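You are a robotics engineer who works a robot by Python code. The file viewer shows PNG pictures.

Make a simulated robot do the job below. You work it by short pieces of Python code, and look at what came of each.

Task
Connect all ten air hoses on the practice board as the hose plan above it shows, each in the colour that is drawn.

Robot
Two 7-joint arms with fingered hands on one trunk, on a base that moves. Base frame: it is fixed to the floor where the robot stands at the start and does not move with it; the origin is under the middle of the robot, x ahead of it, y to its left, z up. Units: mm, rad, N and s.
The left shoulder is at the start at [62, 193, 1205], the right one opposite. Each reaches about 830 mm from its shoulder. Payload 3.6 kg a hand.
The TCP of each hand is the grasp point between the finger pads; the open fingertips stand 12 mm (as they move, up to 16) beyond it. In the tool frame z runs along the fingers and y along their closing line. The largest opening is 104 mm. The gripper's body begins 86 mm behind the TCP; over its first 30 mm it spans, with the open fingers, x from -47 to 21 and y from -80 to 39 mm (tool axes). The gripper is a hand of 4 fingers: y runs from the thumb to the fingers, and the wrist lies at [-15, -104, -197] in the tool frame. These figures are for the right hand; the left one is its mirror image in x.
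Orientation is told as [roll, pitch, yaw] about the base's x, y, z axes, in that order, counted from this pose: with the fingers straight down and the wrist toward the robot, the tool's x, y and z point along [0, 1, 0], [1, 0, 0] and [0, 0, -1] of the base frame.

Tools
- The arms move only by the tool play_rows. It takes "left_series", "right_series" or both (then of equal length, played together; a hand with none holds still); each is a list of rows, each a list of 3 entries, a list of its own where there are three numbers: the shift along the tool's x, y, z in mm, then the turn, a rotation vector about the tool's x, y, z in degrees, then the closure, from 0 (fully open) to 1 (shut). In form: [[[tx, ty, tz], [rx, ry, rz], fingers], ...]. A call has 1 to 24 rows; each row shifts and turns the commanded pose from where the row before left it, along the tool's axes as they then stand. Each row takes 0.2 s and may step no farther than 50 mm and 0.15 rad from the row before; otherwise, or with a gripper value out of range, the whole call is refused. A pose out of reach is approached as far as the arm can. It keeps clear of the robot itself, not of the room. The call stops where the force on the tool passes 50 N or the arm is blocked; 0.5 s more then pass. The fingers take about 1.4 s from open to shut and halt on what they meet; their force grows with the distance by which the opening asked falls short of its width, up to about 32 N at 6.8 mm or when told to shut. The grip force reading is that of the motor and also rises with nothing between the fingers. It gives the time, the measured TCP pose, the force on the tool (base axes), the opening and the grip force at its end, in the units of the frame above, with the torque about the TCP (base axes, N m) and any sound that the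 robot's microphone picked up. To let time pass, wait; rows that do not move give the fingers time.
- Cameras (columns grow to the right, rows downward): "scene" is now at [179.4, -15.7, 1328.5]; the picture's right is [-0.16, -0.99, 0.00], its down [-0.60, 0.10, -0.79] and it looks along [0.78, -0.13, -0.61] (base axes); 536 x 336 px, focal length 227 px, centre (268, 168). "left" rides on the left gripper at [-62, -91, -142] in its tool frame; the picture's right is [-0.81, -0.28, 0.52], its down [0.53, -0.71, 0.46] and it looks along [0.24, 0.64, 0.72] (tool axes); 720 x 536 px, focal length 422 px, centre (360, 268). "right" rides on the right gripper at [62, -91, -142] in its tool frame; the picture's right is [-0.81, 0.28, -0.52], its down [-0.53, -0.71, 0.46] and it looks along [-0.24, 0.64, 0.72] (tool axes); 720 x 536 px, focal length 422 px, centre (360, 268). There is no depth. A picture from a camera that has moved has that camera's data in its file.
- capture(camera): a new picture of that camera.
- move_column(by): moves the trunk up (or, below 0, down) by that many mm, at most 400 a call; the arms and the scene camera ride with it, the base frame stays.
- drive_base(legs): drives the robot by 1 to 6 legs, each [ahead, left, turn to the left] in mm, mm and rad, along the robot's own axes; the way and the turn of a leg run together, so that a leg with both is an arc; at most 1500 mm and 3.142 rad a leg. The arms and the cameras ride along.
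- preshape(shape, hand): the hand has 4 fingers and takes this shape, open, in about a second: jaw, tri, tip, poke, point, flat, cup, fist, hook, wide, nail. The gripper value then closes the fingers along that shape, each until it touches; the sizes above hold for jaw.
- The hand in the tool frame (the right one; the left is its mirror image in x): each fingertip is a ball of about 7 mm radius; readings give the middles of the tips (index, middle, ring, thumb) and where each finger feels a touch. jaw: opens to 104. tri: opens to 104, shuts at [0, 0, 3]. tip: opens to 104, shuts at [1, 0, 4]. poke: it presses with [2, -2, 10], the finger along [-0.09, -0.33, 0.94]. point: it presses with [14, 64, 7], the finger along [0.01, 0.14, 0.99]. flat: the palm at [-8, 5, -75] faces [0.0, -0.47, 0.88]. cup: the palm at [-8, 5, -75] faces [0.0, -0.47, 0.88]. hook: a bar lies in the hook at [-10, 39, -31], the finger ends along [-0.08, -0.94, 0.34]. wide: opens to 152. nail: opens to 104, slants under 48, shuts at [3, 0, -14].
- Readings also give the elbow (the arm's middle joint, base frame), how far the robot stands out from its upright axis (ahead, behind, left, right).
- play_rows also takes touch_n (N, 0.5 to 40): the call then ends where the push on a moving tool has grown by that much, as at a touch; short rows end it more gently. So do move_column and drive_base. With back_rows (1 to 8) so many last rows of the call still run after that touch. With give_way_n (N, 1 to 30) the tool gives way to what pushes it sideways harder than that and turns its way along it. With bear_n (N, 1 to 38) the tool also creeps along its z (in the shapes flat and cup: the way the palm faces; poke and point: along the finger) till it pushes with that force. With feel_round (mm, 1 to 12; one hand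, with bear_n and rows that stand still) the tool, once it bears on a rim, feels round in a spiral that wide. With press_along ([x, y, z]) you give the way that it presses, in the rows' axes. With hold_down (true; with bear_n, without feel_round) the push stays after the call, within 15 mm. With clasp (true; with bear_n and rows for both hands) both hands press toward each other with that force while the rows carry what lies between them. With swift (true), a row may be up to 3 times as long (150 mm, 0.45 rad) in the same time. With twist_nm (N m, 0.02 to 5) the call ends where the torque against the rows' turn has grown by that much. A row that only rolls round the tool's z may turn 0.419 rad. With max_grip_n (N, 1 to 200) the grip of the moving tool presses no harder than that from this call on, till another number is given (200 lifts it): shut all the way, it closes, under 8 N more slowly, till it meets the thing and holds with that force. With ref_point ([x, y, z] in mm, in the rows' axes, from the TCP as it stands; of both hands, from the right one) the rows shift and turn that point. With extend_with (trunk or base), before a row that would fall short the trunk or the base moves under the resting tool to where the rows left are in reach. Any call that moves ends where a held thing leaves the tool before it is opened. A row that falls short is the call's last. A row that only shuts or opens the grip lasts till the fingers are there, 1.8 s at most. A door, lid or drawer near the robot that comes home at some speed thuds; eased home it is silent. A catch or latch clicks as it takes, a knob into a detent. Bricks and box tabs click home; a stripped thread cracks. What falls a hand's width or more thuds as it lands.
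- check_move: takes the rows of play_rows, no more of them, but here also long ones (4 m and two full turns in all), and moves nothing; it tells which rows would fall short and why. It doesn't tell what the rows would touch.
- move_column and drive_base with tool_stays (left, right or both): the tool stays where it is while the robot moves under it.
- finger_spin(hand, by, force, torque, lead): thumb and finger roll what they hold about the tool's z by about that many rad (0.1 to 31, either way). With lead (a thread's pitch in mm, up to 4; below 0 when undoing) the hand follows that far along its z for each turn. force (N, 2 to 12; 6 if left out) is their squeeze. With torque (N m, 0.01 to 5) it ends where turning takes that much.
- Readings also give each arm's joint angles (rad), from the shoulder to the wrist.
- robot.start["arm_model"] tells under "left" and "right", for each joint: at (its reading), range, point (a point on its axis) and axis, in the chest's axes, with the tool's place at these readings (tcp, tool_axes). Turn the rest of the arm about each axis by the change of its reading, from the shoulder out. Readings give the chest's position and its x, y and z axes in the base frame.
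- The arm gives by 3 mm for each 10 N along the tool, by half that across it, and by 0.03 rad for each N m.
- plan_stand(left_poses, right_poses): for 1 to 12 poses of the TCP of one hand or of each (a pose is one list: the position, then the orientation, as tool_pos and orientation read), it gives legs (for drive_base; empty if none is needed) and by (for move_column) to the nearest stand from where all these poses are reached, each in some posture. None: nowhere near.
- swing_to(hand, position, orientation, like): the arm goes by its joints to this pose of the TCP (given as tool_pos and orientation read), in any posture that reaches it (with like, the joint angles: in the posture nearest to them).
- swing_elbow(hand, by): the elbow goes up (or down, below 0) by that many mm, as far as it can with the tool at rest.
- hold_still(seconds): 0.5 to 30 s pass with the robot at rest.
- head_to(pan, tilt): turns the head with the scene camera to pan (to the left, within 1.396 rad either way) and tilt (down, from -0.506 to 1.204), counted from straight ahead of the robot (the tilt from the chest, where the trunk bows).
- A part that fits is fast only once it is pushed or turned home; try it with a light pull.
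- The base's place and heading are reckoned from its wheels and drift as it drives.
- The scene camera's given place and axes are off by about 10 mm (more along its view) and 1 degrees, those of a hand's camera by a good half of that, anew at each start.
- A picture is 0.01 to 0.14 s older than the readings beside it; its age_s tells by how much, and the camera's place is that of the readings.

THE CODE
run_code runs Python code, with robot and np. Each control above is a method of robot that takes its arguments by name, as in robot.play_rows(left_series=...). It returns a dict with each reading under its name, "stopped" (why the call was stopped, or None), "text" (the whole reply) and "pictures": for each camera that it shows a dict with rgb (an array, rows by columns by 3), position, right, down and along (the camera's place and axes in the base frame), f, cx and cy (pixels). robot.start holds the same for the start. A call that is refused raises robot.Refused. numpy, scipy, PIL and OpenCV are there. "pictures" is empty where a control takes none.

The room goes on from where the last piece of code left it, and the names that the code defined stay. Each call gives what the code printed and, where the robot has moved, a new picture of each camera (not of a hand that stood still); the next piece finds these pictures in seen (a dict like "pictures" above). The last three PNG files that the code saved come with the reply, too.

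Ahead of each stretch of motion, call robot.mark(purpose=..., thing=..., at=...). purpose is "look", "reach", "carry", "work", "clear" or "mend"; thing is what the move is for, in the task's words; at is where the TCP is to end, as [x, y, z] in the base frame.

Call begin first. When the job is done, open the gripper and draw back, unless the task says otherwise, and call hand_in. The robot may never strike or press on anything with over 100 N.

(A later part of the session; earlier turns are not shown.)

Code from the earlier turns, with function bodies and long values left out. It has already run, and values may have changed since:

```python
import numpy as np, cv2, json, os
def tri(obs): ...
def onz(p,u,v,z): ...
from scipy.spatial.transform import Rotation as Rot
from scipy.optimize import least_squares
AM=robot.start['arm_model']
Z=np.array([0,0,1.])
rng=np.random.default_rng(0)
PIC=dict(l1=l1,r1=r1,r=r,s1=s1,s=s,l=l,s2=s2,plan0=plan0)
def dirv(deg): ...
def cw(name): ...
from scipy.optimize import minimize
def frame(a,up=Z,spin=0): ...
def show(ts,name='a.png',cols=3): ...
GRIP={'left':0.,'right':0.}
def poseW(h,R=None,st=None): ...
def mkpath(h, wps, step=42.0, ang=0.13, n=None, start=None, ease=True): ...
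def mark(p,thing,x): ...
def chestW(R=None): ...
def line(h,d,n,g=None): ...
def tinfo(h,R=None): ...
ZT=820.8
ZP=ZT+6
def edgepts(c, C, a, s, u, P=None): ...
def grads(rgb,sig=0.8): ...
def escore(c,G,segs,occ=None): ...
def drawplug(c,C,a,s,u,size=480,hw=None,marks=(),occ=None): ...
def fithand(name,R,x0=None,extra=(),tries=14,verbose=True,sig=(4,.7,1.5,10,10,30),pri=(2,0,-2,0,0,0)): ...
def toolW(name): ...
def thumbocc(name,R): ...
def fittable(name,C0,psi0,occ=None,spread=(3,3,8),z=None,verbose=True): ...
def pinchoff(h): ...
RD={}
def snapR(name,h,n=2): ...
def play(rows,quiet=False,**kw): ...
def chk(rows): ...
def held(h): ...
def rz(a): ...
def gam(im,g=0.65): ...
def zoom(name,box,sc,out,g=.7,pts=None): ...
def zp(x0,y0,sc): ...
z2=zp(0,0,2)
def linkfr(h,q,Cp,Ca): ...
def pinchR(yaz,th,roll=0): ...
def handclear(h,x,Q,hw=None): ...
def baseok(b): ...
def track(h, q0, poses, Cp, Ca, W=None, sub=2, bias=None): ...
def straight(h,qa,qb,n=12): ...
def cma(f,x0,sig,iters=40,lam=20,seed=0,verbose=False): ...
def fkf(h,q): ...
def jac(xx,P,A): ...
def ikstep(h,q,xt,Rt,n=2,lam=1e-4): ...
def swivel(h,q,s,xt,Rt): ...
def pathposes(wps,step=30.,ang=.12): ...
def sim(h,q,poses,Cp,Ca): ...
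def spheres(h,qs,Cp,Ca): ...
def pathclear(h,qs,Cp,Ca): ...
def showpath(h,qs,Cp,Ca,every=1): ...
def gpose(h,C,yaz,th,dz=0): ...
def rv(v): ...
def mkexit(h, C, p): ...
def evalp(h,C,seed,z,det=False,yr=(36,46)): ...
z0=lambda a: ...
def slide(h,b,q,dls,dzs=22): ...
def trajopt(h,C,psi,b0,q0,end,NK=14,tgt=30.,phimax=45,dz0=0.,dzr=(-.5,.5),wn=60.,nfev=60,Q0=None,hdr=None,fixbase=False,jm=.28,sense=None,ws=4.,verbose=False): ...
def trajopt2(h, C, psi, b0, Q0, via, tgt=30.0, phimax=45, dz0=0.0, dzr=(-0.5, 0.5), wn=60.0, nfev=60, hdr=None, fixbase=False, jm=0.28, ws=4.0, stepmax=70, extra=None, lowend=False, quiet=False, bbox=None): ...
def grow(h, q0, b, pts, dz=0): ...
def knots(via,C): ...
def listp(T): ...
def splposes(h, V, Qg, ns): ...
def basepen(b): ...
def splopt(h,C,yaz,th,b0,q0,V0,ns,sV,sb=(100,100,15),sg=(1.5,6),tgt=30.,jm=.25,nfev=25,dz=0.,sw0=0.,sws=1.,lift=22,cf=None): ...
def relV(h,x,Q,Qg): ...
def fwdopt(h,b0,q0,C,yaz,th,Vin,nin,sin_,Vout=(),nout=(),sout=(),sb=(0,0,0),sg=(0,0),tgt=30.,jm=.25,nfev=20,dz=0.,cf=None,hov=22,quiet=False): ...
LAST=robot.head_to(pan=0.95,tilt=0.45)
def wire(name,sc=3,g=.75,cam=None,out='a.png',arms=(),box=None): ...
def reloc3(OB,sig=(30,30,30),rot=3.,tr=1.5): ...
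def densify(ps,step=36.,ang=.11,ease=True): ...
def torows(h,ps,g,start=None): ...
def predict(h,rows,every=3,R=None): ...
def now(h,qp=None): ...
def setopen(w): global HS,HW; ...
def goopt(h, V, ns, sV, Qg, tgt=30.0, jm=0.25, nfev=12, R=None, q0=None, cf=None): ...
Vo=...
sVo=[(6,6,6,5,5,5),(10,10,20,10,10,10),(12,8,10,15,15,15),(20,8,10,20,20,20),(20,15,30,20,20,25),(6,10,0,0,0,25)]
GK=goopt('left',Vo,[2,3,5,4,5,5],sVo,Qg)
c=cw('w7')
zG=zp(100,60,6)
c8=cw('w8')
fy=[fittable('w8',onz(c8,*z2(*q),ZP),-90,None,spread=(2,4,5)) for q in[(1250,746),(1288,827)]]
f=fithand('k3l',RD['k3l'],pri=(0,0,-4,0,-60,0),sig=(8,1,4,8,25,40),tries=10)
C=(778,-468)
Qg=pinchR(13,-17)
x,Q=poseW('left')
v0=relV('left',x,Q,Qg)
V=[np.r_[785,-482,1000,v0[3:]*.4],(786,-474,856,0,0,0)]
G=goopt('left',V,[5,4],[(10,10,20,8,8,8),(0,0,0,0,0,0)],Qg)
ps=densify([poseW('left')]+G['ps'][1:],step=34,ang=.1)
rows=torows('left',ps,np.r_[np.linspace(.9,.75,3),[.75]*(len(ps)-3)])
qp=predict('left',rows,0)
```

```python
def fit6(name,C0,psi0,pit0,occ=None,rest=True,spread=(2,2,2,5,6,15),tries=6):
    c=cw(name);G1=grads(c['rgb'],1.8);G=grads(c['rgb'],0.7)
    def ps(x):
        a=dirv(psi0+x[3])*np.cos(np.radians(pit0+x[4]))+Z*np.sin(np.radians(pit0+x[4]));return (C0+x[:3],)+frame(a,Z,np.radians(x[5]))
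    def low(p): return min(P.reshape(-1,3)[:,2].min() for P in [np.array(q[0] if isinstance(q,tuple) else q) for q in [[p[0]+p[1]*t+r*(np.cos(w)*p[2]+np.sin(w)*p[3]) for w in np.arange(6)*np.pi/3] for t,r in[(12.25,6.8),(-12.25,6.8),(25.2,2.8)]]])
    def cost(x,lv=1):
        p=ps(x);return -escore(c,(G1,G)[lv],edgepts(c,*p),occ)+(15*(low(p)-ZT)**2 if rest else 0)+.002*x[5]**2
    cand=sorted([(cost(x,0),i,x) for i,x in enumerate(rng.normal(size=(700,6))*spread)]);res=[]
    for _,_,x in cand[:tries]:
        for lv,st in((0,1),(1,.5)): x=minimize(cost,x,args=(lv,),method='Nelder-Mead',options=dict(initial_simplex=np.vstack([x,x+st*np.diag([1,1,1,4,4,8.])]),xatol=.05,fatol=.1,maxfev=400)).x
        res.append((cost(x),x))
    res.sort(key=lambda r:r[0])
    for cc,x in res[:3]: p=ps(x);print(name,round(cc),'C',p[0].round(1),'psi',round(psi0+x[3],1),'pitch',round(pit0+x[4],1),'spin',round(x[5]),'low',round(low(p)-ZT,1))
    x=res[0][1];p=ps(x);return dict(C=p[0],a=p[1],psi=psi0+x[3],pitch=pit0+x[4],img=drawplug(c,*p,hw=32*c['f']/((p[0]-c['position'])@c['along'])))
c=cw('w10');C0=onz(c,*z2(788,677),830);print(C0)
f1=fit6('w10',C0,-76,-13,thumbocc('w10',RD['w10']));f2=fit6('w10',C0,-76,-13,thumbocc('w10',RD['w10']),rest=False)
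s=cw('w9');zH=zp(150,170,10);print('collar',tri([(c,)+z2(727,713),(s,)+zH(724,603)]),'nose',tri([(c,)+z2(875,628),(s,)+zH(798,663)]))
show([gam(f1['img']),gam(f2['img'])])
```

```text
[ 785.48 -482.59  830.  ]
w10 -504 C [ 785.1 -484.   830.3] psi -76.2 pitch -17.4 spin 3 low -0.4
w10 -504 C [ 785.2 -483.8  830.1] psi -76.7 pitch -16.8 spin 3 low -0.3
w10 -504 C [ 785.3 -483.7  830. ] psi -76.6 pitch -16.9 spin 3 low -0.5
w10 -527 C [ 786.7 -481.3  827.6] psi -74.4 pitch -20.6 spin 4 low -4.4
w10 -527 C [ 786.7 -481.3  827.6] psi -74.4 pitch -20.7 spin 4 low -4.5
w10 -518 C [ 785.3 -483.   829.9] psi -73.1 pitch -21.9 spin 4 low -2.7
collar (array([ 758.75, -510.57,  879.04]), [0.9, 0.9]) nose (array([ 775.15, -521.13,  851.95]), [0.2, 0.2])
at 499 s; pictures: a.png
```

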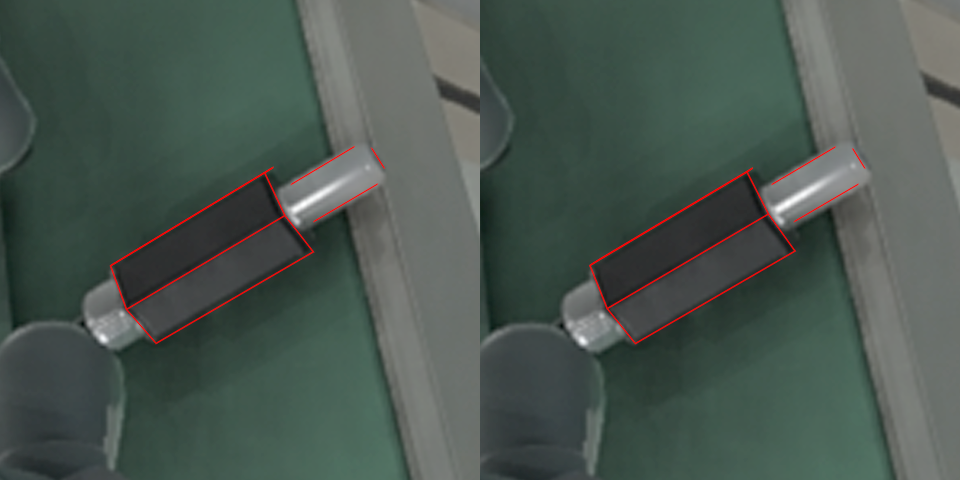

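```python
a=dirv(-76)*np.cos(np.radians(18))-Z*np.sin(np.radians(18));P=np.array([785.5,-483,829.7])-5*a+[0,0,.3];Qg=pinchR(14,-12);xg=P-Qg@pinchoff('left')
rows=mkpath('left',[(xg+[0,0,8],Qg,.75),(xg,Qg,.75)],n=4,start=toolW('w10'));qp=predict('left',rows,0)
play({'left':rows});tinfo('left');snapR('k4b','left',2)
play({'left':[[[0,0,0],[0,0,0],1.0]]*2},max_grip_n=6);tinfo('left');snapR('k4c','left',2)
play({'left':line('left',(0,4,26),3)});tinfo('left');snapR('k4l','left',2);print('held',held('left'))
f=fithand('k4l',RD['k4l'],pri=(5,0,-2,0,-18,0),sig=(5,.8,3,4,15,40),tries=8)
show([cv2.resize(gam(PIC[k]['rgb'][260:420,280:440],.55),None,fx=3,fy=3,interpolation=cv2.INTER_CUBIC) for k in('k4b','k4c','k4l')]+[gam(f['img'],.6)],cols=2)
```

```text
least clearance 35.2 rail 19.6 bench 96.1 joint margin 0.91 err 0.7
left t 499.7 tcp [ 783.4 -473.   818.2] yaw/pitch [-76.1 -39.9] F [ 0.4 -0.4 -0.7] w 25.3 gf 0.0 stop None
    left joints allow a turn about the tool's z of: [0.0, -2.443]
    stops so far: 1, the hardest at 57 N
  tips W [ 803.4 -472.2  830.8] [ 763.5 -483.3  832.1] tool [-1.3, 19.6, -13.2] [-2.2, -21.8, -14.6] M [-0.   -0.01  0.  ]
left t 501.4 tcp [ 783.3 -473.   818.2] yaw/pitch [-76.  -39.9] F [0.6 0.3 0.6] w 6.9 gf 6.7 stop None
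    left_touch: [[-4.0, 3.6, -14.3], -, -, [-3.1, -8.2, -13.7]]
    left joints allow a turn about the tool's z of: [0.0, -2.443]
    stops so far: 1, the hardest at 57 N
  tips W [ 793.  -477.4  830.4] [ 770.8 -482.6  832.2] tool [-4.0, 8.3, -13.3] [-3.3, -14.5, -15.0] M [ 0.    0.01 -0.04]
left t 502.4 tcp [ 783.7 -468.4  843. ] yaw/pitch [-75.9 -39.9] F [ 0.2  0.  -0.6] w 6.8 gf 6.0 stop None
    left_touch: [[-4.4, 4.1, -14.5], -, -, [-3.2, -7.8, -13.3]]
    left joints allow a turn about the tool's z of: [0.0, 0.0]
    stops so far: 1, the hardest at 57 N
  tips W [ 793.4 -472.8  855.2] [ 771.2 -478.   857. ] tool [-4.0, 8.3, -13.3] [-3.3, -14.5, -15.0] M [ 0.02 -0.03  0.01]
held True
   k4l -264.3 along,left,up,yaw,pitch,spin [  1.6   1.1   1.7   7.1 -10.9 -10.1]
   k4l -261.6 along,left,up,yaw,pitch,spin [ 1.8  0.5  1.6  8.4 -8.  -3.3]
   k4l -257.3 along,left,up,yaw,pitch,spin [ 3.4 -0.1 -1.7  7.5  4.5 -8.1]
at 502 s; pictures: scene, left, a.png
```

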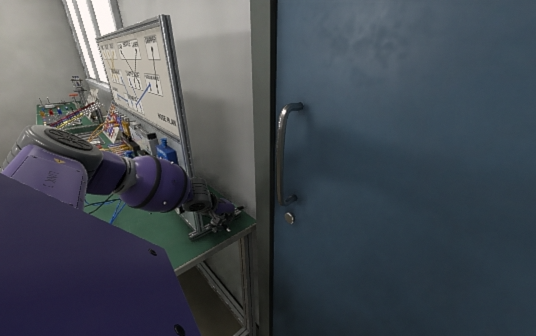

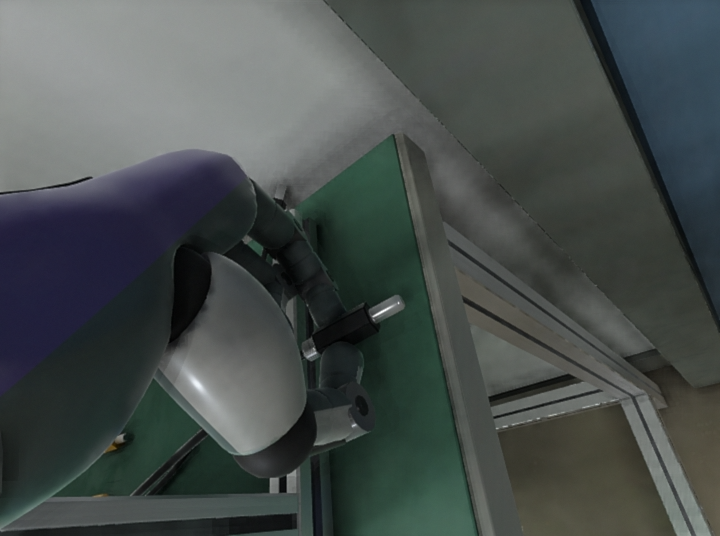

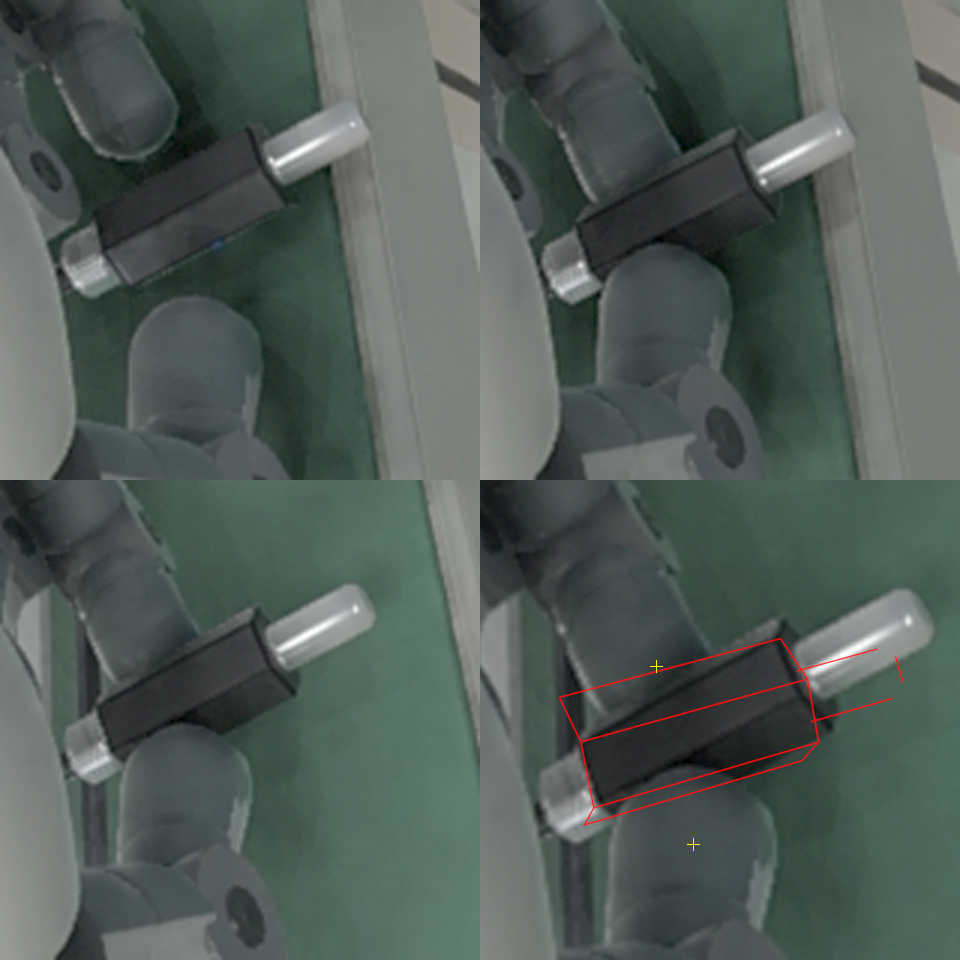

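```python
setopen(16)
Vo=[(778,-484,1040,-4,-6,2),(752,-490,1250,0,4,-4),(600,-457,1285,2,18,14),(490,-418,1056,0,12,42),(392,-428,836,0,0,62)]
sVo=[(10,8,20,8,8,8),(12,8,10,12,12,12),(20,8,10,20,20,20),(20,15,30,20,20,25),(6,10,0,6,6,25)]
GK=goopt('left',Vo,[4,5,4,5,5],sVo,Qg);print(GK['V'].round(0));showpath('left',GK['qs'],GK['Cp'],GK['Ca'],2)
ps=densify([poseW('left')]+GK['ps'][1:10],step=24,ang=.07);rows=torows('left',ps,[1.]*len(ps));print(len(rows));qp=predict('left',rows,0)
if 'every row' in chk({'left':rows}):
    mark('carry','black air hose to the front of the bench',GK['ps'][-1][0])
    play({'left':rows},max_grip_n=9);tinfo('left');now('left',qp[-1]);snapR('w11','scene',3);snapR('w12','left',3)
    zoom('w11',(100,40,320,270),6,'a.png',g=.65);zoom('w12',(0,0,720,536),2,'b.png',g=.65)
```

```text
cost 213 min clear 26.1 rail 34.7 qE [ 1.75  2.18 -2.15  1.62  1.17 -1.09  1.7 ] margin 0.23
[[ 784. -474.  856.   -0.    0.    0.]
 [ 800. -476. 1024.    4.   -0.   12.]
 [ 745. -503. 1237.   23.   10.   -5.]
 [ 601. -468. 1278.   23.   25.   18.]
 [ 507. -424. 1045.    0.   35.   49.]
 [ 394. -427.  836.   -9.   11.  102.]]
0 tcp [ 783. -468.  843.] elb [ 465. -578. 1213.] q [ 1.04  1.66 -1.3   1.46  1.02 -0.35  0.66] palm2/board 29 palm/board 33 itip/footR 34 tb 30.4
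2 tcp [ 796. -469.  926.] elb [ 448. -577. 1239.] q [ 1.14  1.75 -1.16  1.59  1.05 -0.66  0.71] palm2/board 42 palm/board 46 flange/board 47 tb 113.1
4 tcp [ 799. -470. 1011.] elb [ 433. -579. 1257.] q [ 1.21  1.82 -0.99  1.67  1.09 -0.91  0.65] back1/frame 46 palm2/board 52 palm/board 54 tb 196.4
6 tcp [ 787. -478. 1109.] elb [ 418. -582. 1274.] q [ 1.25  1.87 -0.76  1.75  1.14 -1.16  0.42] back1/frame 41 ikn/frame 48 ipip/frame 54 tb 294.1
8 tcp [ 760. -490. 1201.] elb [ 409. -586. 1290.] q [ 1.24  1.91 -0.49  1.79  1.2  -1.4   0.12] ikn/frame 59 ipip/frame 60 back1/frame 61 tb 385.1
10 tcp [ 714. -489. 1243.] elb [ 394. -593. 1309.] q [ 1.21  1.98 -0.37  1.79  1.27 -1.56  0.02] rpip/board 48 itip/board 57 rtip/board 58 tb 423.1
12 tcp [ 628. -469. 1266.] elb [ 354. -609. 1334.] q [ 1.26  2.15 -0.44  1.8   1.3  -1.71  0.07] rpip/board 30 mpip/board 34 rkn/board 35 tb 442.5
14 tcp [ 570. -450. 1253.] elb [ 333. -618. 1340.] q [ 1.3   2.22 -0.58  1.8   1.27 -1.78  0.16] back1/board 69 ikn/board 72 back2/board 73 tb 426.9
16 tcp [ 532. -431. 1149.] elb [ 325. -608. 1311.] q [ 1.43  2.2  -0.95  1.77  1.28 -1.72  0.36] back1/comp 86 ikn/comp 88 back1/board 91 tb 321.1
18 tcp [ 496. -424. 1035.] elb [ 325. -600. 1285.] q [ 1.51  2.16 -1.33  1.7   1.3  -1.57  0.6 ] rpip/loopK 28 rkn/loopK 31 back2/loopK 37 tb 205.0
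20 tcp [ 454. -427.  948.] elb [ 315. -600. 1269.] q [ 1.58  2.17 -1.65  1.68  1.29 -1.4   0.95] back2/loopK 29 rkn/loopK 29 rpip/loopK 30 tb 121.0
22 tcp [ 411. -430.  864.] elb [ 302. -601. 1247.] q [ 1.68  2.18 -1.97  1.65  1.22 -1.19  1.42] back1/loopK 56 palm/loopK 58 palm2/loopK 68 tb 43.4
23 tcp [ 388. -431.  823.] elb [ 297. -602. 1232.] q [ 1.75  2.18 -2.15  1.62  1.17 -1.09  1.7 ] palm2/loopK 84 flange/loopK 87 palm/loopK 87 tb 6.4
18
  least clearance 31.1 rail 39.8 bench 99.0 joint margin 0.53 err 0.9
check: every row is in reach
left fingertips at the last pose, as now bent (base frame): [[668.0, -560.0, 1235.0], [655.0, -572.0, 1280.0], [658.0, -564.0, 1295.0], [647.0, -551.0, 1239.0]]
  left ends at [ 743. -493. 1227.] max n tcp 799 cam 761 min z 854
left t 506.4 tcp [ 743.9 -492.2 1227.2] yaw/pitch [-90.6 -63.8] F [-0.4 -0.1  0.6] w 4.6 gf 8.9 stop None
    left_touch: [[-2.2, 3.7, -14.3], -, -, [-2.7, -8.0, -13.9]]
    left joints allow a turn about the tool's z of: [2.269, -3.142]
    stops so far: 1, the hardest at 57 N
  tips W [ 754.1 -501.3 1234.8] [ 734.3 -505.3 1238.3] tool [-3.7, 7.7, -13.1] [-3.1, -12.7, -14.7] M [-0.04  0.02 -0.02]
0 tcp [ 743. -493. 1228.] elb [ 414. -583. 1280.] q [ 1.3   1.87 -0.41  1.78  1.18 -1.56 -0.  ] rtip/board 63 itip/board 67 ttip/board 67 tb 410.1
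  joints - predicted [ 0.1  -0.08 -0.01 -0.   -0.06 -0.08 -0.04] elbow off 24.7
at 507 s; pictures: scene, left, a.png, b.png
```

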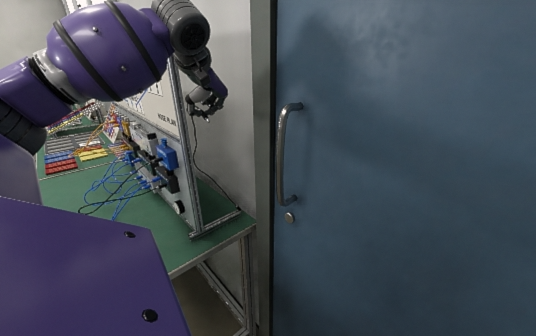

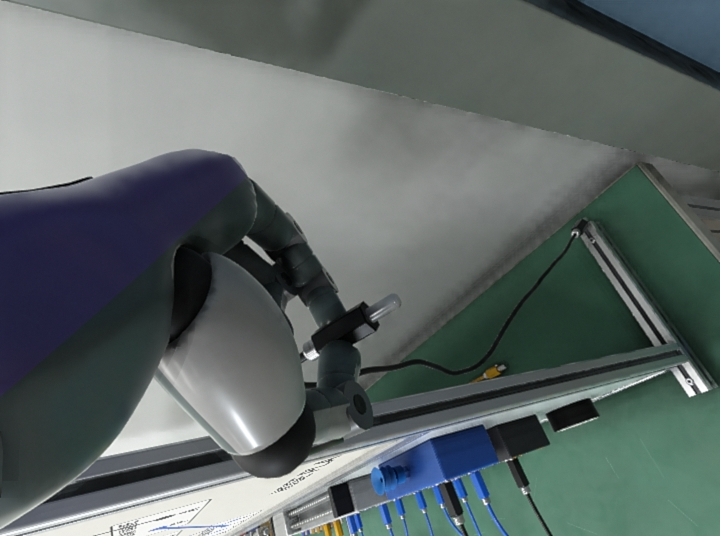

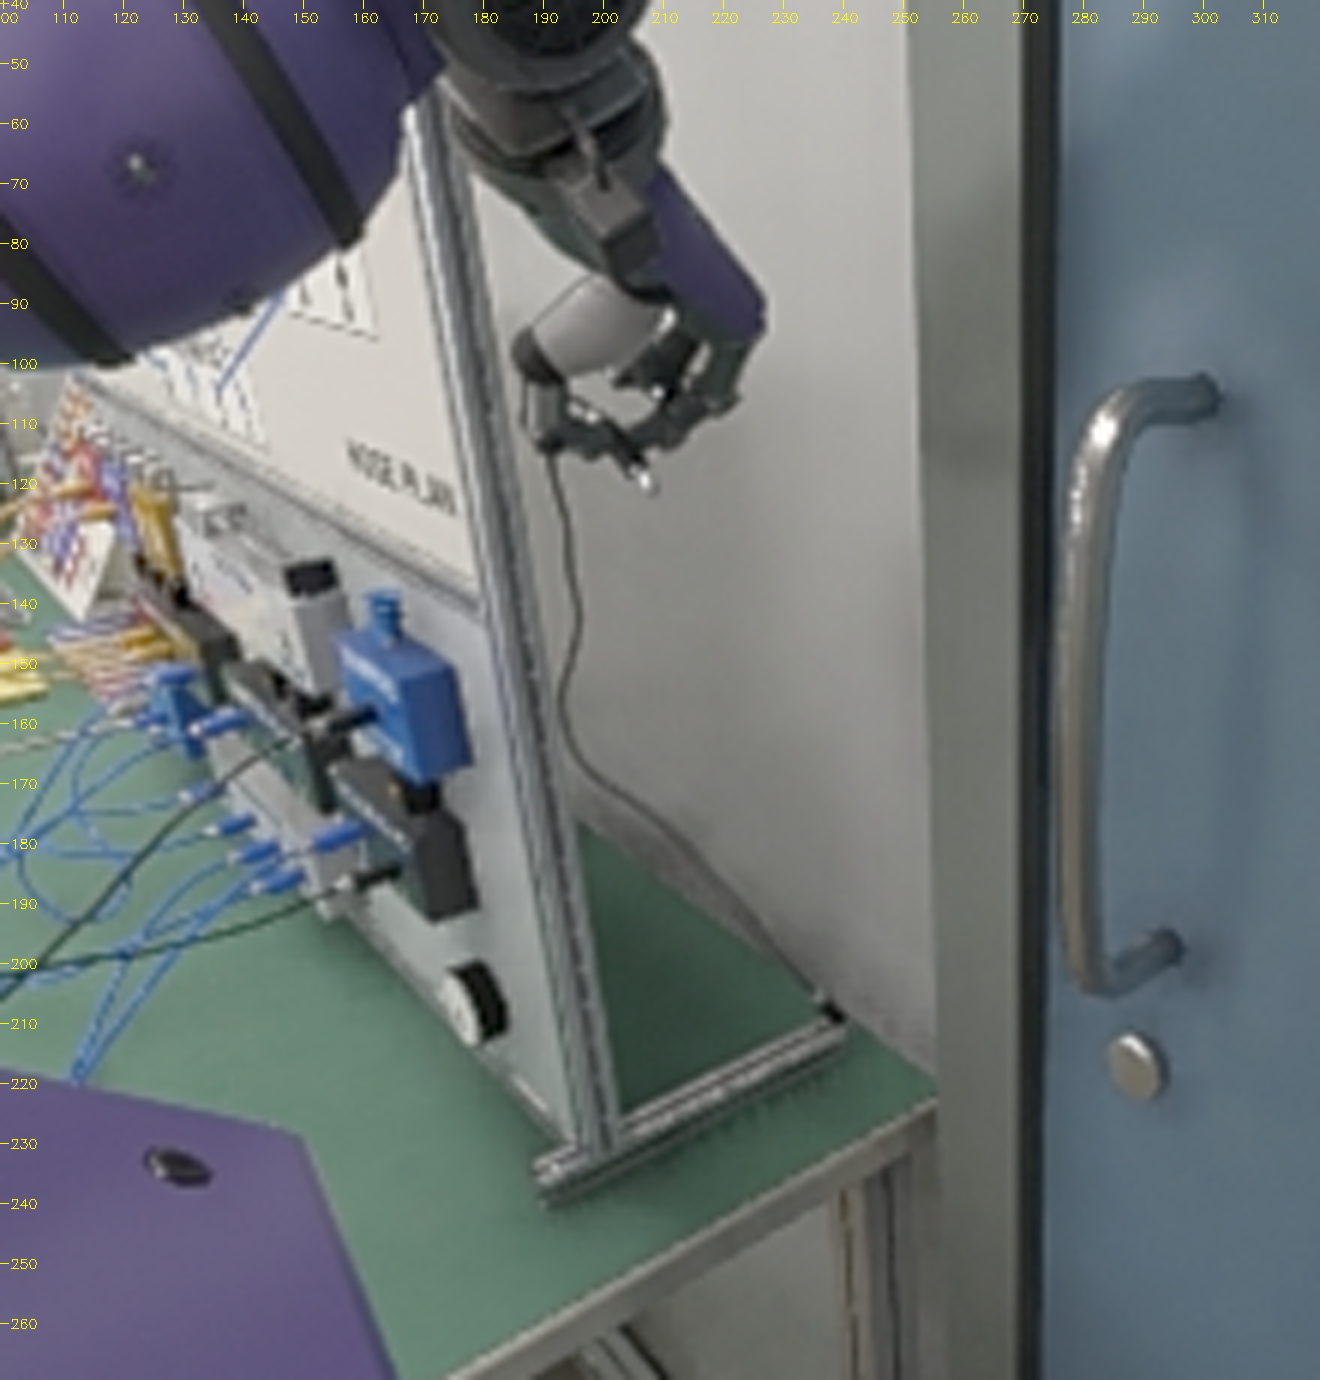

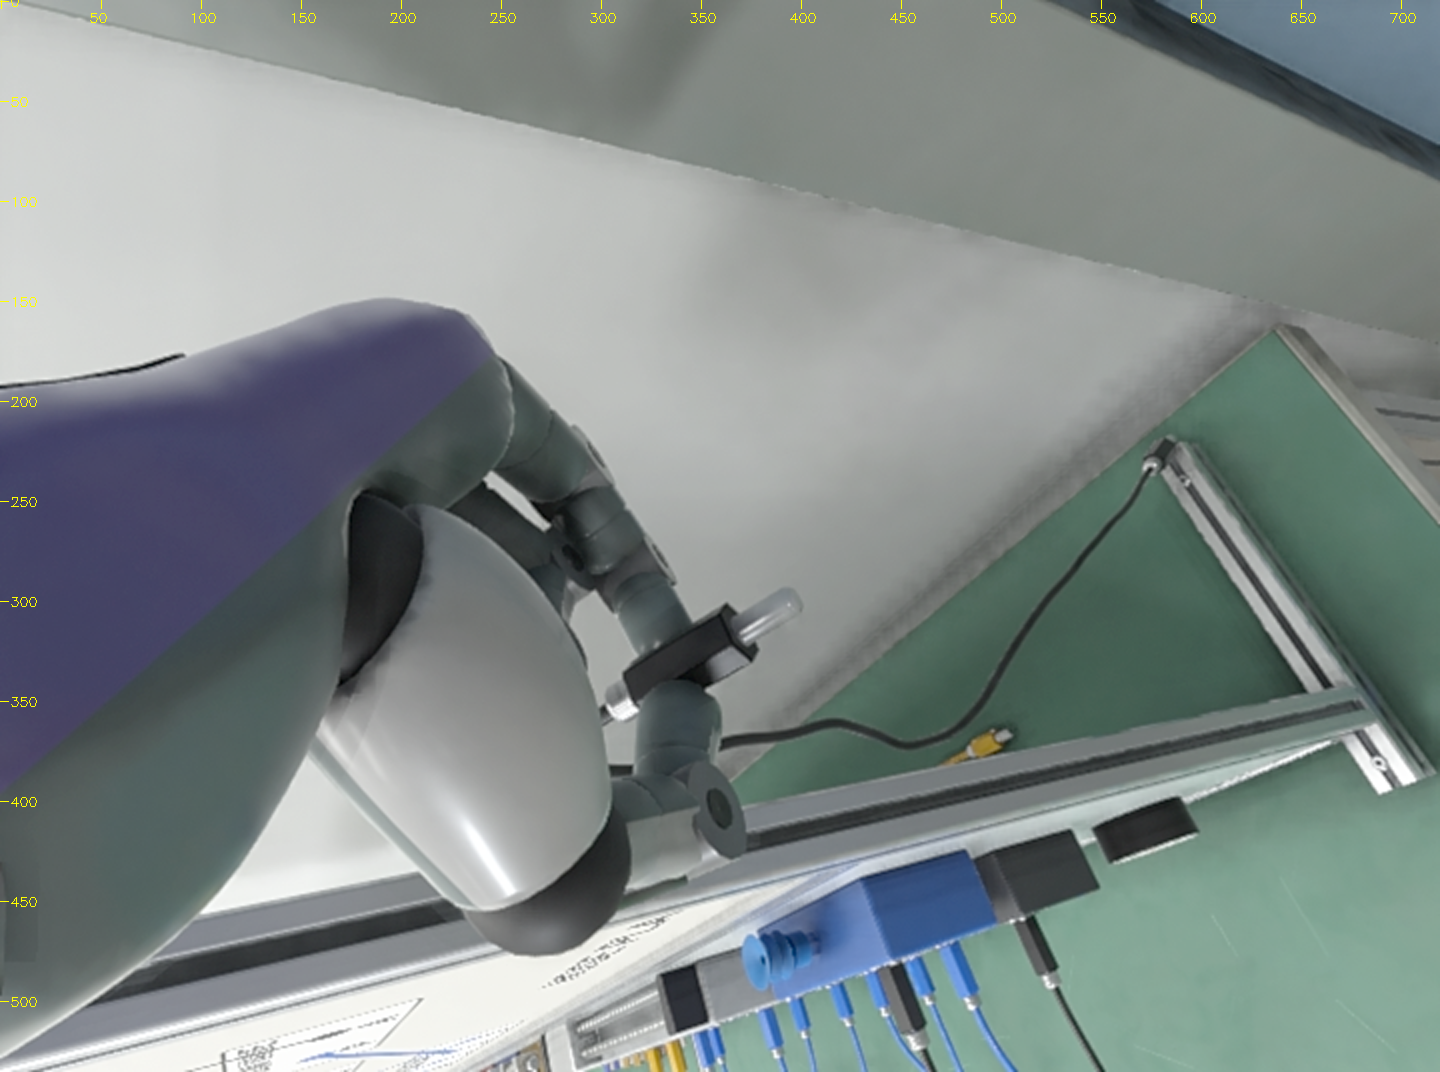

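```python
Vo=[(725,-503,1305,25,10,5),(590,-468,1315,23,22,25),(505,-430,1200,10,30,45),(470,-425,1000,0,25,65),(394,-427,836,-5,6,95)]
sVo=[(10,6,8,12,12,12),(15,8,10,15,15,15),(15,12,20,20,20,20),(20,12,25,20,20,20),(6,10,0,6,6,25)]
GK=goopt('left',Vo,[2,4,4,5,5],sVo,Qg);print(GK['V'].round(0));showpath('left',GK['qs'],GK['Cp'],GK['Ca'],2)
ps=densify([poseW('left')]+GK['ps'][1:8],step=22,ang=.07);rows=torows('left',ps,[1.]*len(ps));print(len(rows));qp=predict('left',rows,0)
if 'every row' in chk({'left':rows}):
    play({'left':rows});tinfo('left');now('left',qp[-1]);snapR('w13','scene',3);snapR('w14','left',3)
    zoom('w13',(40,20,300,290),5,'a.png',g=.65);zoom('w14',(0,0,720,536),2,'b.png',g=.65)
```

```text
cost 39 min clear 28.2 rail 172.2 qE [ 1.89  2.18 -2.17  1.6   1.1  -1.28  1.8 ] margin 0.21
[[ 745. -503. 1238.   23.   10.   -5.]
 [ 716. -502. 1302.   29.    4.    0.]
 [ 603. -464. 1309.   30.   20.   13.]
 [ 529. -413. 1188.   13.   36.   26.]
 [ 485. -425. 1001.   -2.   29.   66.]
 [ 395. -426.  836.   -5.   10.  110.]]
0 tcp [ 743. -492. 1228.] elb [ 414. -583. 1280.] q [ 1.3   1.87 -0.41  1.78  1.18 -1.56 -0.01] rtip/board 63 itip/board 67 ttip/board 67 tb 410.1
2 tcp [ 715. -490. 1293.] elb [ 389. -589. 1296.] q [ 1.33  1.95 -0.32  1.85  1.13 -1.59  0.04] rpip/board 51 itip/board 59 idip/board 63 tb 473.0
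4 tcp [ 658. -476. 1299.] elb [ 359. -598. 1309.] q [ 1.39  2.06 -0.38  1.88  1.16 -1.68  0.03] rpip/board 30 mpip/board 39 rkn/board 45 tb 481.2
6 tcp [ 597. -453. 1301.] elb [ 335. -610. 1323.] q [ 1.39  2.16 -0.45  1.84  1.17 -1.76 -0.03] mpip/board 56 ipip/board 56 rpip/board 57 tb 478.4
8 tcp [ 552. -424. 1257.] elb [ 328. -610. 1319.] q [ 1.42  2.19 -0.63  1.76  1.19 -1.8  -0.04] back1/board 76 back2/board 83 ikn/board 85 tb 428.8
10 tcp [ 519. -407. 1179.] elb [ 323. -605. 1301.] q [ 1.5   2.18 -0.91  1.69  1.22 -1.77  0.05] back1/comp 98 ikn/comp 98 itip/bench 99 tb 347.4
12 tcp [ 500. -414. 1105.] elb [ 313. -604. 1283.] q [ 1.59  2.19 -1.16  1.72  1.22 -1.72  0.35] mpip/loopK 50 rpip/loopK 52 ipip/loopK 52 tb 275.5
14 tcp [ 484. -424. 1027.] elb [ 309. -601. 1265.] q [ 1.66  2.18 -1.41  1.73  1.21 -1.64  0.73] rpip/loopK 28 rkn/loopK 31 mpip/loopK 35 tb 200.4
16 tcp [ 462. -428.  956.] elb [ 307. -599. 1249.] q [ 1.71  2.18 -1.66  1.71  1.18 -1.54  1.09] rkn/loopK 35 rpip/loopK 35 back2/loopK 36 tb 132.2
18 tcp [ 429. -430.  888.] elb [ 301. -600. 1232.] q [ 1.78  2.18 -1.91  1.68  1.14 -1.41  1.45] back1/loopK 40 palm/loopK 56 ikn/loopK 58 tb 68.8
20 tcp [ 390. -431.  823.] elb [ 295. -601. 1209.] q [ 1.89  2.18 -2.17  1.6   1.1  -1.28  1.8 ] palm2/loopK 82 flange/loopK 86 palm/loopK 87 tb 8.6
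12
  least clearance 29.7 rail 403.2 bench 99.0 joint margin 0.22 err 0.8
check: every row is in reach
left fingertips at the last pose, as now bent (base frame): [[562.0, -420.0, 1293.0], [560.0, -445.0, 1335.0], [562.0, -439.0, 1351.0], [541.0, -420.0, 1299.0]]
  left ends at [ 574. -440. 1289.] max n tcp 742 cam 690 min z 1238
left t 510.1 tcp [ 573.4 -439.9 1287.7] yaw/pitch [-94.7 -71.3] F [-0.3 -0.9 -0.6] w 5.1 gf 8.9 stop None
    left_touch: [[-3.6, 3.8, -14.8], -, -, [-4.5, -8.4, -14.8]]
    left joints allow a turn about the tool's z of: [2.443, -3.142]
    stops so far: 1, the hardest at 57 N
  tips W [ 588.4 -446.1 1292.1] [ 571.7 -456.7 1297.8] tool [-4.6, 7.8, -14.1] [-3.1, -12.7, -14.7] M [-0.02 -0.01  0.  ]
0 tcp [ 573. -440. 1289.] elb [ 327. -616. 1331.] q [ 1.37  2.21 -0.52  1.81  1.2  -1.76 -0.03] ikn/board 70 back2/board 70 back1/board 72 tb 463.8
  joints - predicted [-0.03  0.02 -0.01 -0.    0.02  0.03  0.02] elbow off 8.0
at 511 s; pictures: scene, left, a.png, b.png
```

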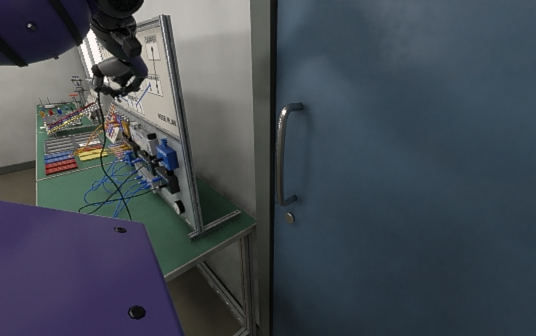

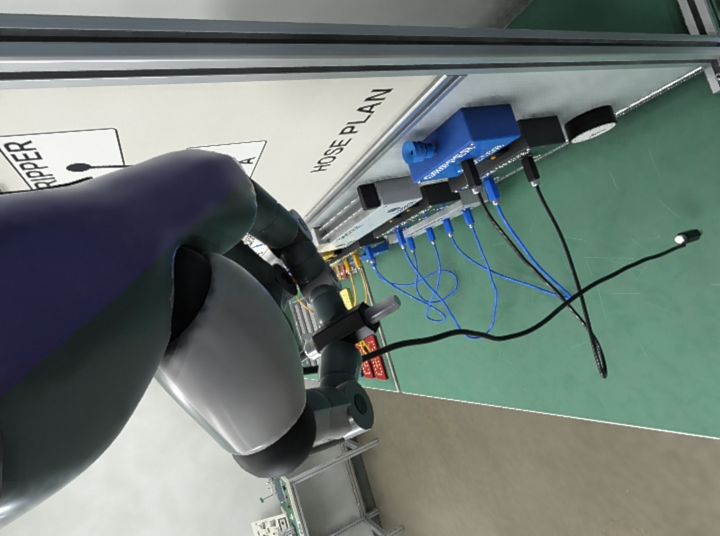

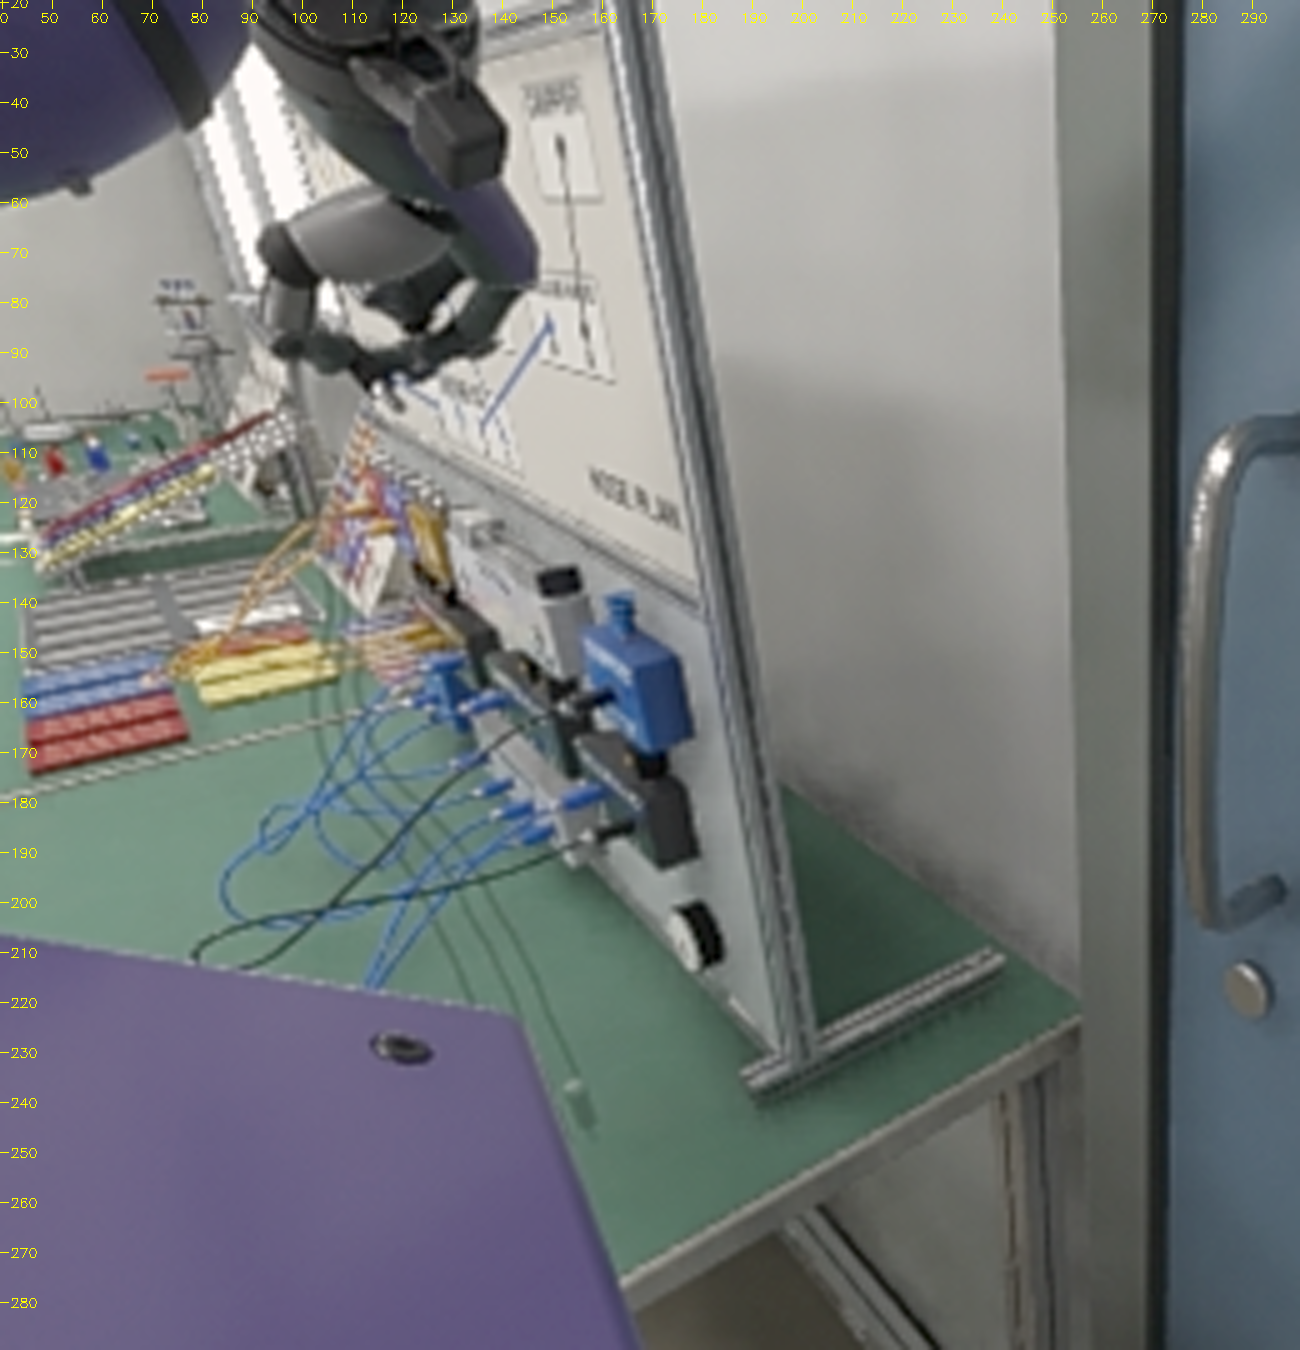

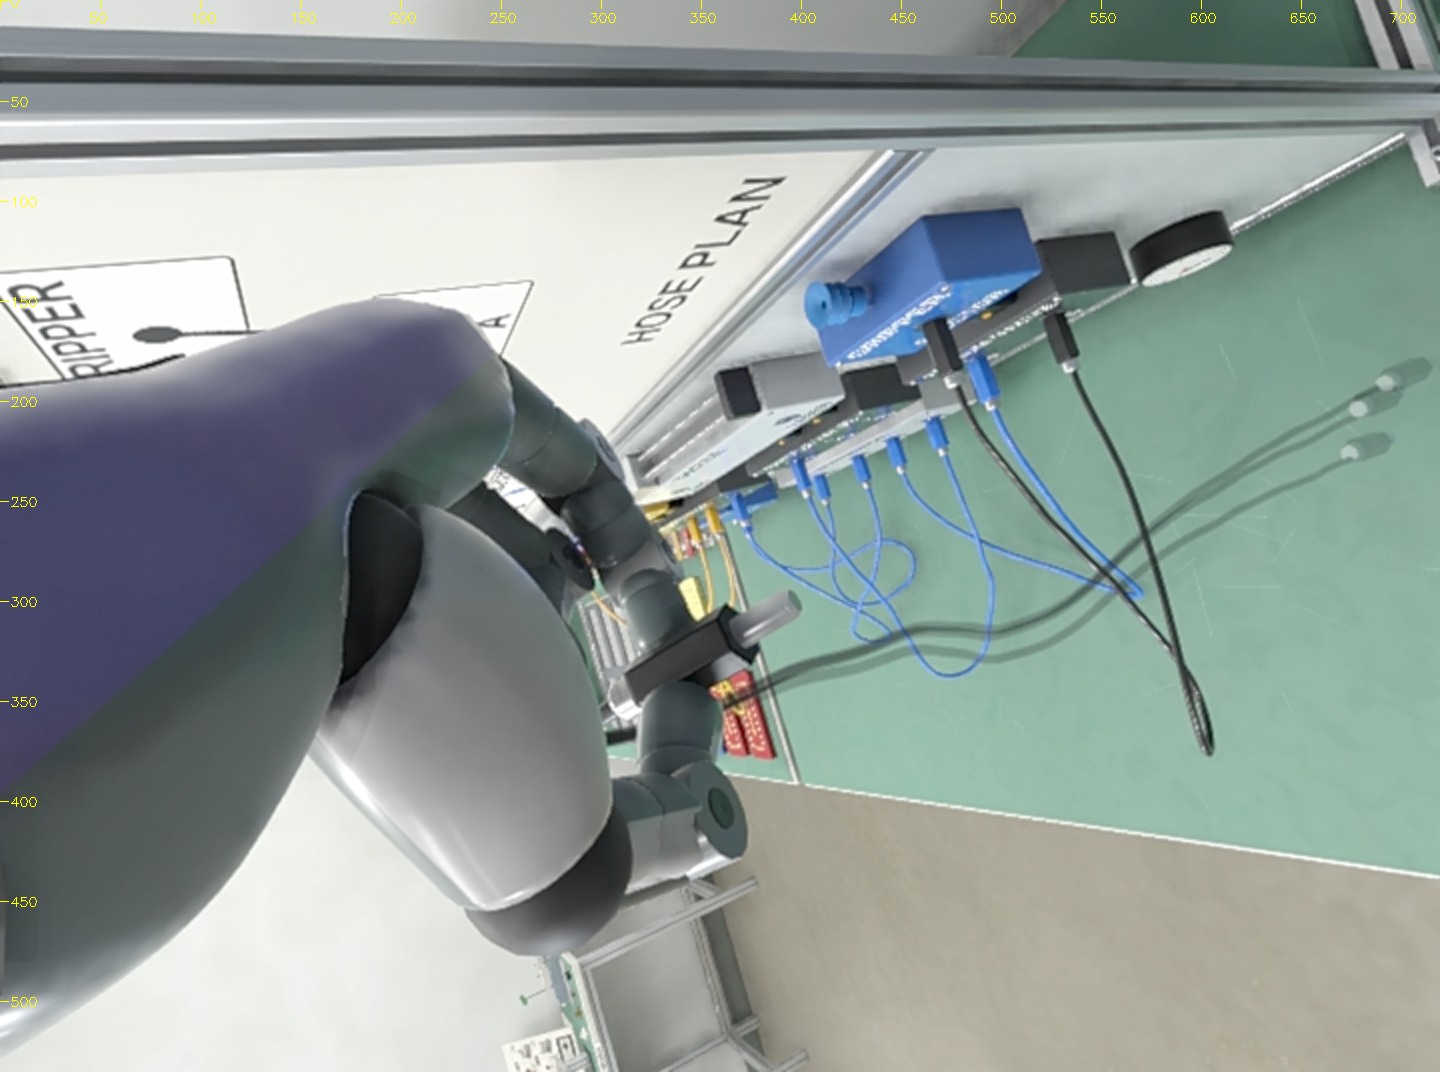

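```python
Vo=[(515,-442,1245,20,22,12),(445,-438,1140,10,18,12),(436,-438,980,4,8,12),(436,-438,832,0,0,12)]
for yw in(0,15,30):
    V=np.array(Vo,float);V[:,5]=np.r_[14,(14+yw)/2,yw,yw];V[-1,3:]=np.degrees(Rot.from_matrix(rz(yw)@pinchR(14,-28)@Qg.T).as_rotvec());V[2,3:]=(V[1,3:]+V[3,3:])/2
    GK=goopt('left',V,[3,4,4,4],[(8,5,10,10,10,8),(8,6,15,12,12,8),(6,6,15,10,10,8),(0,0,0,0,0,0)],Qg,nfev=8);showpath('left',GK['qs'],GK['Cp'],GK['Ca'],4)
    ps=densify([poseW('left')]+GK['ps'][1:],step=26,ang=.08);rows=torows('left',ps,[1.]*len(ps));chk({'left':rows})
```

```text
cost 800 min clear 69.3 rail 182.0 qE [ 2.06  2.64 -2.25  1.81  0.7  -0.21  0.02] margin -0.08
0 tcp [ 573. -440. 1289.] elb [ 327. -616. 1331.] q [ 1.37  2.21 -0.52  1.81  1.2  -1.76 -0.03] ikn/board 70 back2/board 70 back1/board 72 tb 463.8
4 tcp [ 493. -432. 1199.] elb [ 292. -624. 1316.] q [ 1.5   2.3  -0.9   1.88  1.25 -1.78 -0.1 ] itip/bench 99 ikn/bench 99 rkn/bench 99 tb 362.6
8 tcp [ 438. -430. 1048.] elb [ 294. -618. 1304.] q [ 1.48  2.29 -1.46  2.06  1.02 -1.55 -0.01] rpip/loopK 69 rkn/loopK 81 mpip/loopK 81 tb 192.9
12 tcp [ 432. -420.  866.] elb [ 266. -619. 1249.] q [ 1.72  2.31 -2.03  1.88  0.9  -0.8  -0.05] back2/loopK 97 itip/bench 99 ikn/bench 99 tb 30.6
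15 tcp [ 435. -429.  821.] elb [ 182. -689. 1174.] q [ 2.06  2.64 -2.25  1.81  0.7  -0.21  0.02] palm2/bench 90 itip/bench 99 rtip/bench 99 tb 5.7
check: every row is in reach
left fingertips at the last pose, as now bent (base frame): [[449.0, -331.0, 831.0], [436.0, -337.0, 878.0], [438.0, -326.0, 892.0], [429.0, -325.0, 833.0]]
  left ends at [ 435. -429.  821.] max n tcp 565 cam 598 min z 821
cost 792 min clear 64.6 rail 185.6 qE [ 1.82  2.43 -2.34  1.89 -0.15 -0.46  1.32] margin 0.13
0 tcp [ 573. -440. 1289.] elb [ 327. -616. 1331.] q [ 1.37  2.21 -0.52  1.81  1.2  -1.76 -0.03] ikn/board 70 back2/board 70 back1/board 72 tb 463.8
4 tcp [ 494. -430. 1206.] elb [ 287. -630. 1324.] q [ 1.47  2.34 -0.93  2.02  1.07 -1.76  0.11] itip/bench 99 rkn/bench 99 ikn/bench 99 tb 372.1
8 tcp [ 441. -424. 1060.] elb [ 295. -621. 1313.] q [ 1.42  2.31 -1.53  2.21  0.68 -1.59  0.36] rpip/loopK 67 mpip/loopK 74 ipip/loopK 80 tb 212.3
12 tcp [ 429. -422.  885.] elb [ 297. -604. 1255.] q [ 1.61  2.2  -2.16  2.09  0.19 -1.21  1.05] rpip/loopK 80 rkn/loopK 88 mpip/loopK 96 tb 56.8
15 tcp [ 432. -430.  821.] elb [ 226. -644. 1228.] q [ 1.82  2.43 -2.34  1.89 -0.15 -0.46  1.32] palm2/bench 90 itip/bench 99 palm/bench 99 tb 5.7
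check: every row is in reach
left fingertips at the last pose, as now bent (base frame): [[450.0, -329.0, 831.0], [439.0, -338.0, 878.0], [438.0, -327.0, 892.0], [429.0, -327.0, 833.0]]
  left ends at [ 432. -430.  821.] max n tcp 564 cam 602 min z 821
cost 374 min clear 61.5 rail 196.7 qE [ 1.6   2.23 -2.32  1.94 -0.05 -0.71  1.69] margin 0.24
0 tcp [ 573. -440. 1289.] elb [ 327. -616. 1331.] q [ 1.37  2.21 -0.52  1.81  1.2  -1.76 -0.03] ikn/board 70 back2/board 70 back1/board 72 tb 463.8
4 tcp [ 514. -427. 1172.] elb [ 310. -621. 1330.] q [ 1.37  2.29 -1.05  2.13  0.87 -1.73  0.28] itip/bench 99 rtip/bench 99 palm/bench 99 tb 336.5
8 tcp [ 455. -429. 1038.] elb [ 323. -609. 1313.] q [ 1.32  2.23 -1.58  2.24  0.56 -1.63  0.67] rpip/loopK 72 mpip/loopK 78 ipip/loopK 82 tb 198.1
12 tcp [ 419. -421.  893.] elb [ 316. -598. 1261.] q [ 1.53  2.14 -2.15  2.1   0.2  -1.38  1.52] rpip/loopK 66 mpip/loopK 75 rkn/loopK 77 tb 68.7
15 tcp [ 430. -431.  821.] elb [ 284. -611. 1257.] q [ 1.6   2.23 -2.32  1.94 -0.05 -0.71  1.69] palm2/bench 90 itip/bench 99 ikn/bench 99 tb 5.6
check: every row is in reach
left fingertips at the last pose, as now bent (base frame): [[449.0, -327.0, 831.0], [441.0, -338.0, 878.0], [437.0, -328.0, 892.0], [429.0, -330.0, 834.0]]
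  left ends at [ 430. -431.  821.] max n tcp 569 cam 607 min z 821
at 517 s; pictures: scene
```

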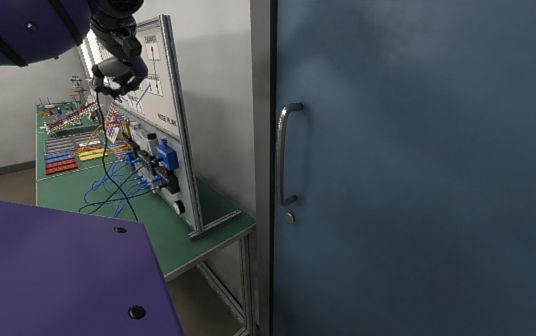

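```python
yw=24;V=np.array([(515,-440,1240,20,22,12),(450,-436,1125,10,18,16),(438,-436,970,4,8,20),(438,-436,830.5,0,0,0)],float)
V[-1,3:]=np.degrees(Rot.from_matrix(rz(yw)@pinchR(14,-27)@Qg.T).as_rotvec());V[2,3:]=(V[1,3:]+V[3,3:])/2
GK=goopt('left',V,[3,4,4,4],[(5,4,10,6,6,5),(5,4,10,8,8,5),(4,4,10,6,6,5),(0,0,0,0,0,0)],Qg,nfev=6,jm=.15);showpath('left',GK['qs'],GK['Cp'],GK['Ca'],3)
ps=densify([poseW('left')]+GK['ps'][1:],step=26,ang=.08);rows=torows('left',ps,[1.]*len(ps));print(len(rows));qp=predict('left',rows,0)
if 'every row' in chk({'left':rows}):
    play({'left':rows});tinfo('left');now('left',qp[-1]);snapR('w15','scene',2);snapR('w16','left',2)
    zoom('w16',(0,0,720,536),2,'b.png',g=.75)
```

```text
cost 521 min clear 64.1 rail 188.0 qE [ 1.89  2.44 -2.32  1.91  0.06 -0.59  1.2 ] margin 0.12
0 tcp [ 573. -440. 1289.] elb [ 327. -616. 1331.] q [ 1.37  2.21 -0.52  1.81  1.2  -1.76 -0.03] ikn/board 70 back2/board 70 back1/board 72 tb 463.8
3 tcp [ 508. -431. 1231.] elb [ 303. -625. 1330.] q [ 1.42  2.3  -0.8   1.91  1.16 -1.8  -0.02] itip/bench 99 rkn/bench 99 palm/bench 99 tb 395.5
6 tcp [ 459. -426. 1135.] elb [ 258. -641. 1312.] q [ 1.54  2.43 -1.26  2.21  0.85 -1.62  0.24] ipip/loopK 91 idip/loopK 93 mpip/loopK 95 tb 299.6
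9 tcp [ 436. -424. 1011.] elb [ 266. -625. 1279.] q [ 1.61  2.35 -1.74  2.23  0.5  -1.51  0.63] rpip/loopK 64 mpip/loopK 71 ipip/loopK 76 tb 178.6
12 tcp [ 430. -423.  897.] elb [ 273. -614. 1237.] q [ 1.75  2.27 -2.17  2.11  0.19 -1.3   1.02] rpip/loopK 71 rkn/loopK 82 mpip/loopK 85 tb 72.1
15 tcp [ 433. -428.  819.] elb [ 223. -646. 1213.] q [ 1.89  2.44 -2.32  1.91  0.06 -0.59  1.2 ] palm2/bench 89 itip/bench 99 rpip/bench 99 tb 4.2
25
  least clearance 64.1 rail 188.1 bench 89.3 joint margin 0.12 err 3.8
check: every row is in reach
left fingertips at the last pose, as now bent (base frame): [[452.0, -327.0, 830.0], [443.0, -337.0, 877.0], [440.0, -326.0, 890.0], [431.0, -328.0, 832.0]]
  left ends at [ 433. -428.  819.] max n tcp 566 cam 602 min z 819
left t 523.2 tcp [ 433.5 -428.5  819.1] yaw/pitch [-52.6 -54.9] F [-0.  -1.2 -0.3] w 4.9 gf 9.4 stop None
    left_touch: [[-4.1, 3.8, -13.9], -, -, [-2.9, -8.3, -14.8]]
    left joints allow a turn about the tool's z of: [5.411, -1.92]
    stops so far: 1, the hardest at 57 N
  tips W [ 446.9 -432.4  828.7] [ 428.4 -442.9  831.5] tool [-5.7, 8.1, -13.7] [-1.8, -12.9, -14.8] M [-0.04  0.02 -0.02]
0 tcp [ 434. -427.  820.] elb [ 232. -639. 1224.] q [ 1.84  2.41 -2.32  1.91  0.03 -0.58  1.28] palm2/bench 90 back2/loopK 98 itip/bench 99 tb 5.7
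  joints - predicted [-0.06 -0.04 -0.   -0.   -0.05  0.01  0.1 ] elbow off 18.1
at 523 s; pictures: scene, left, b.png
```

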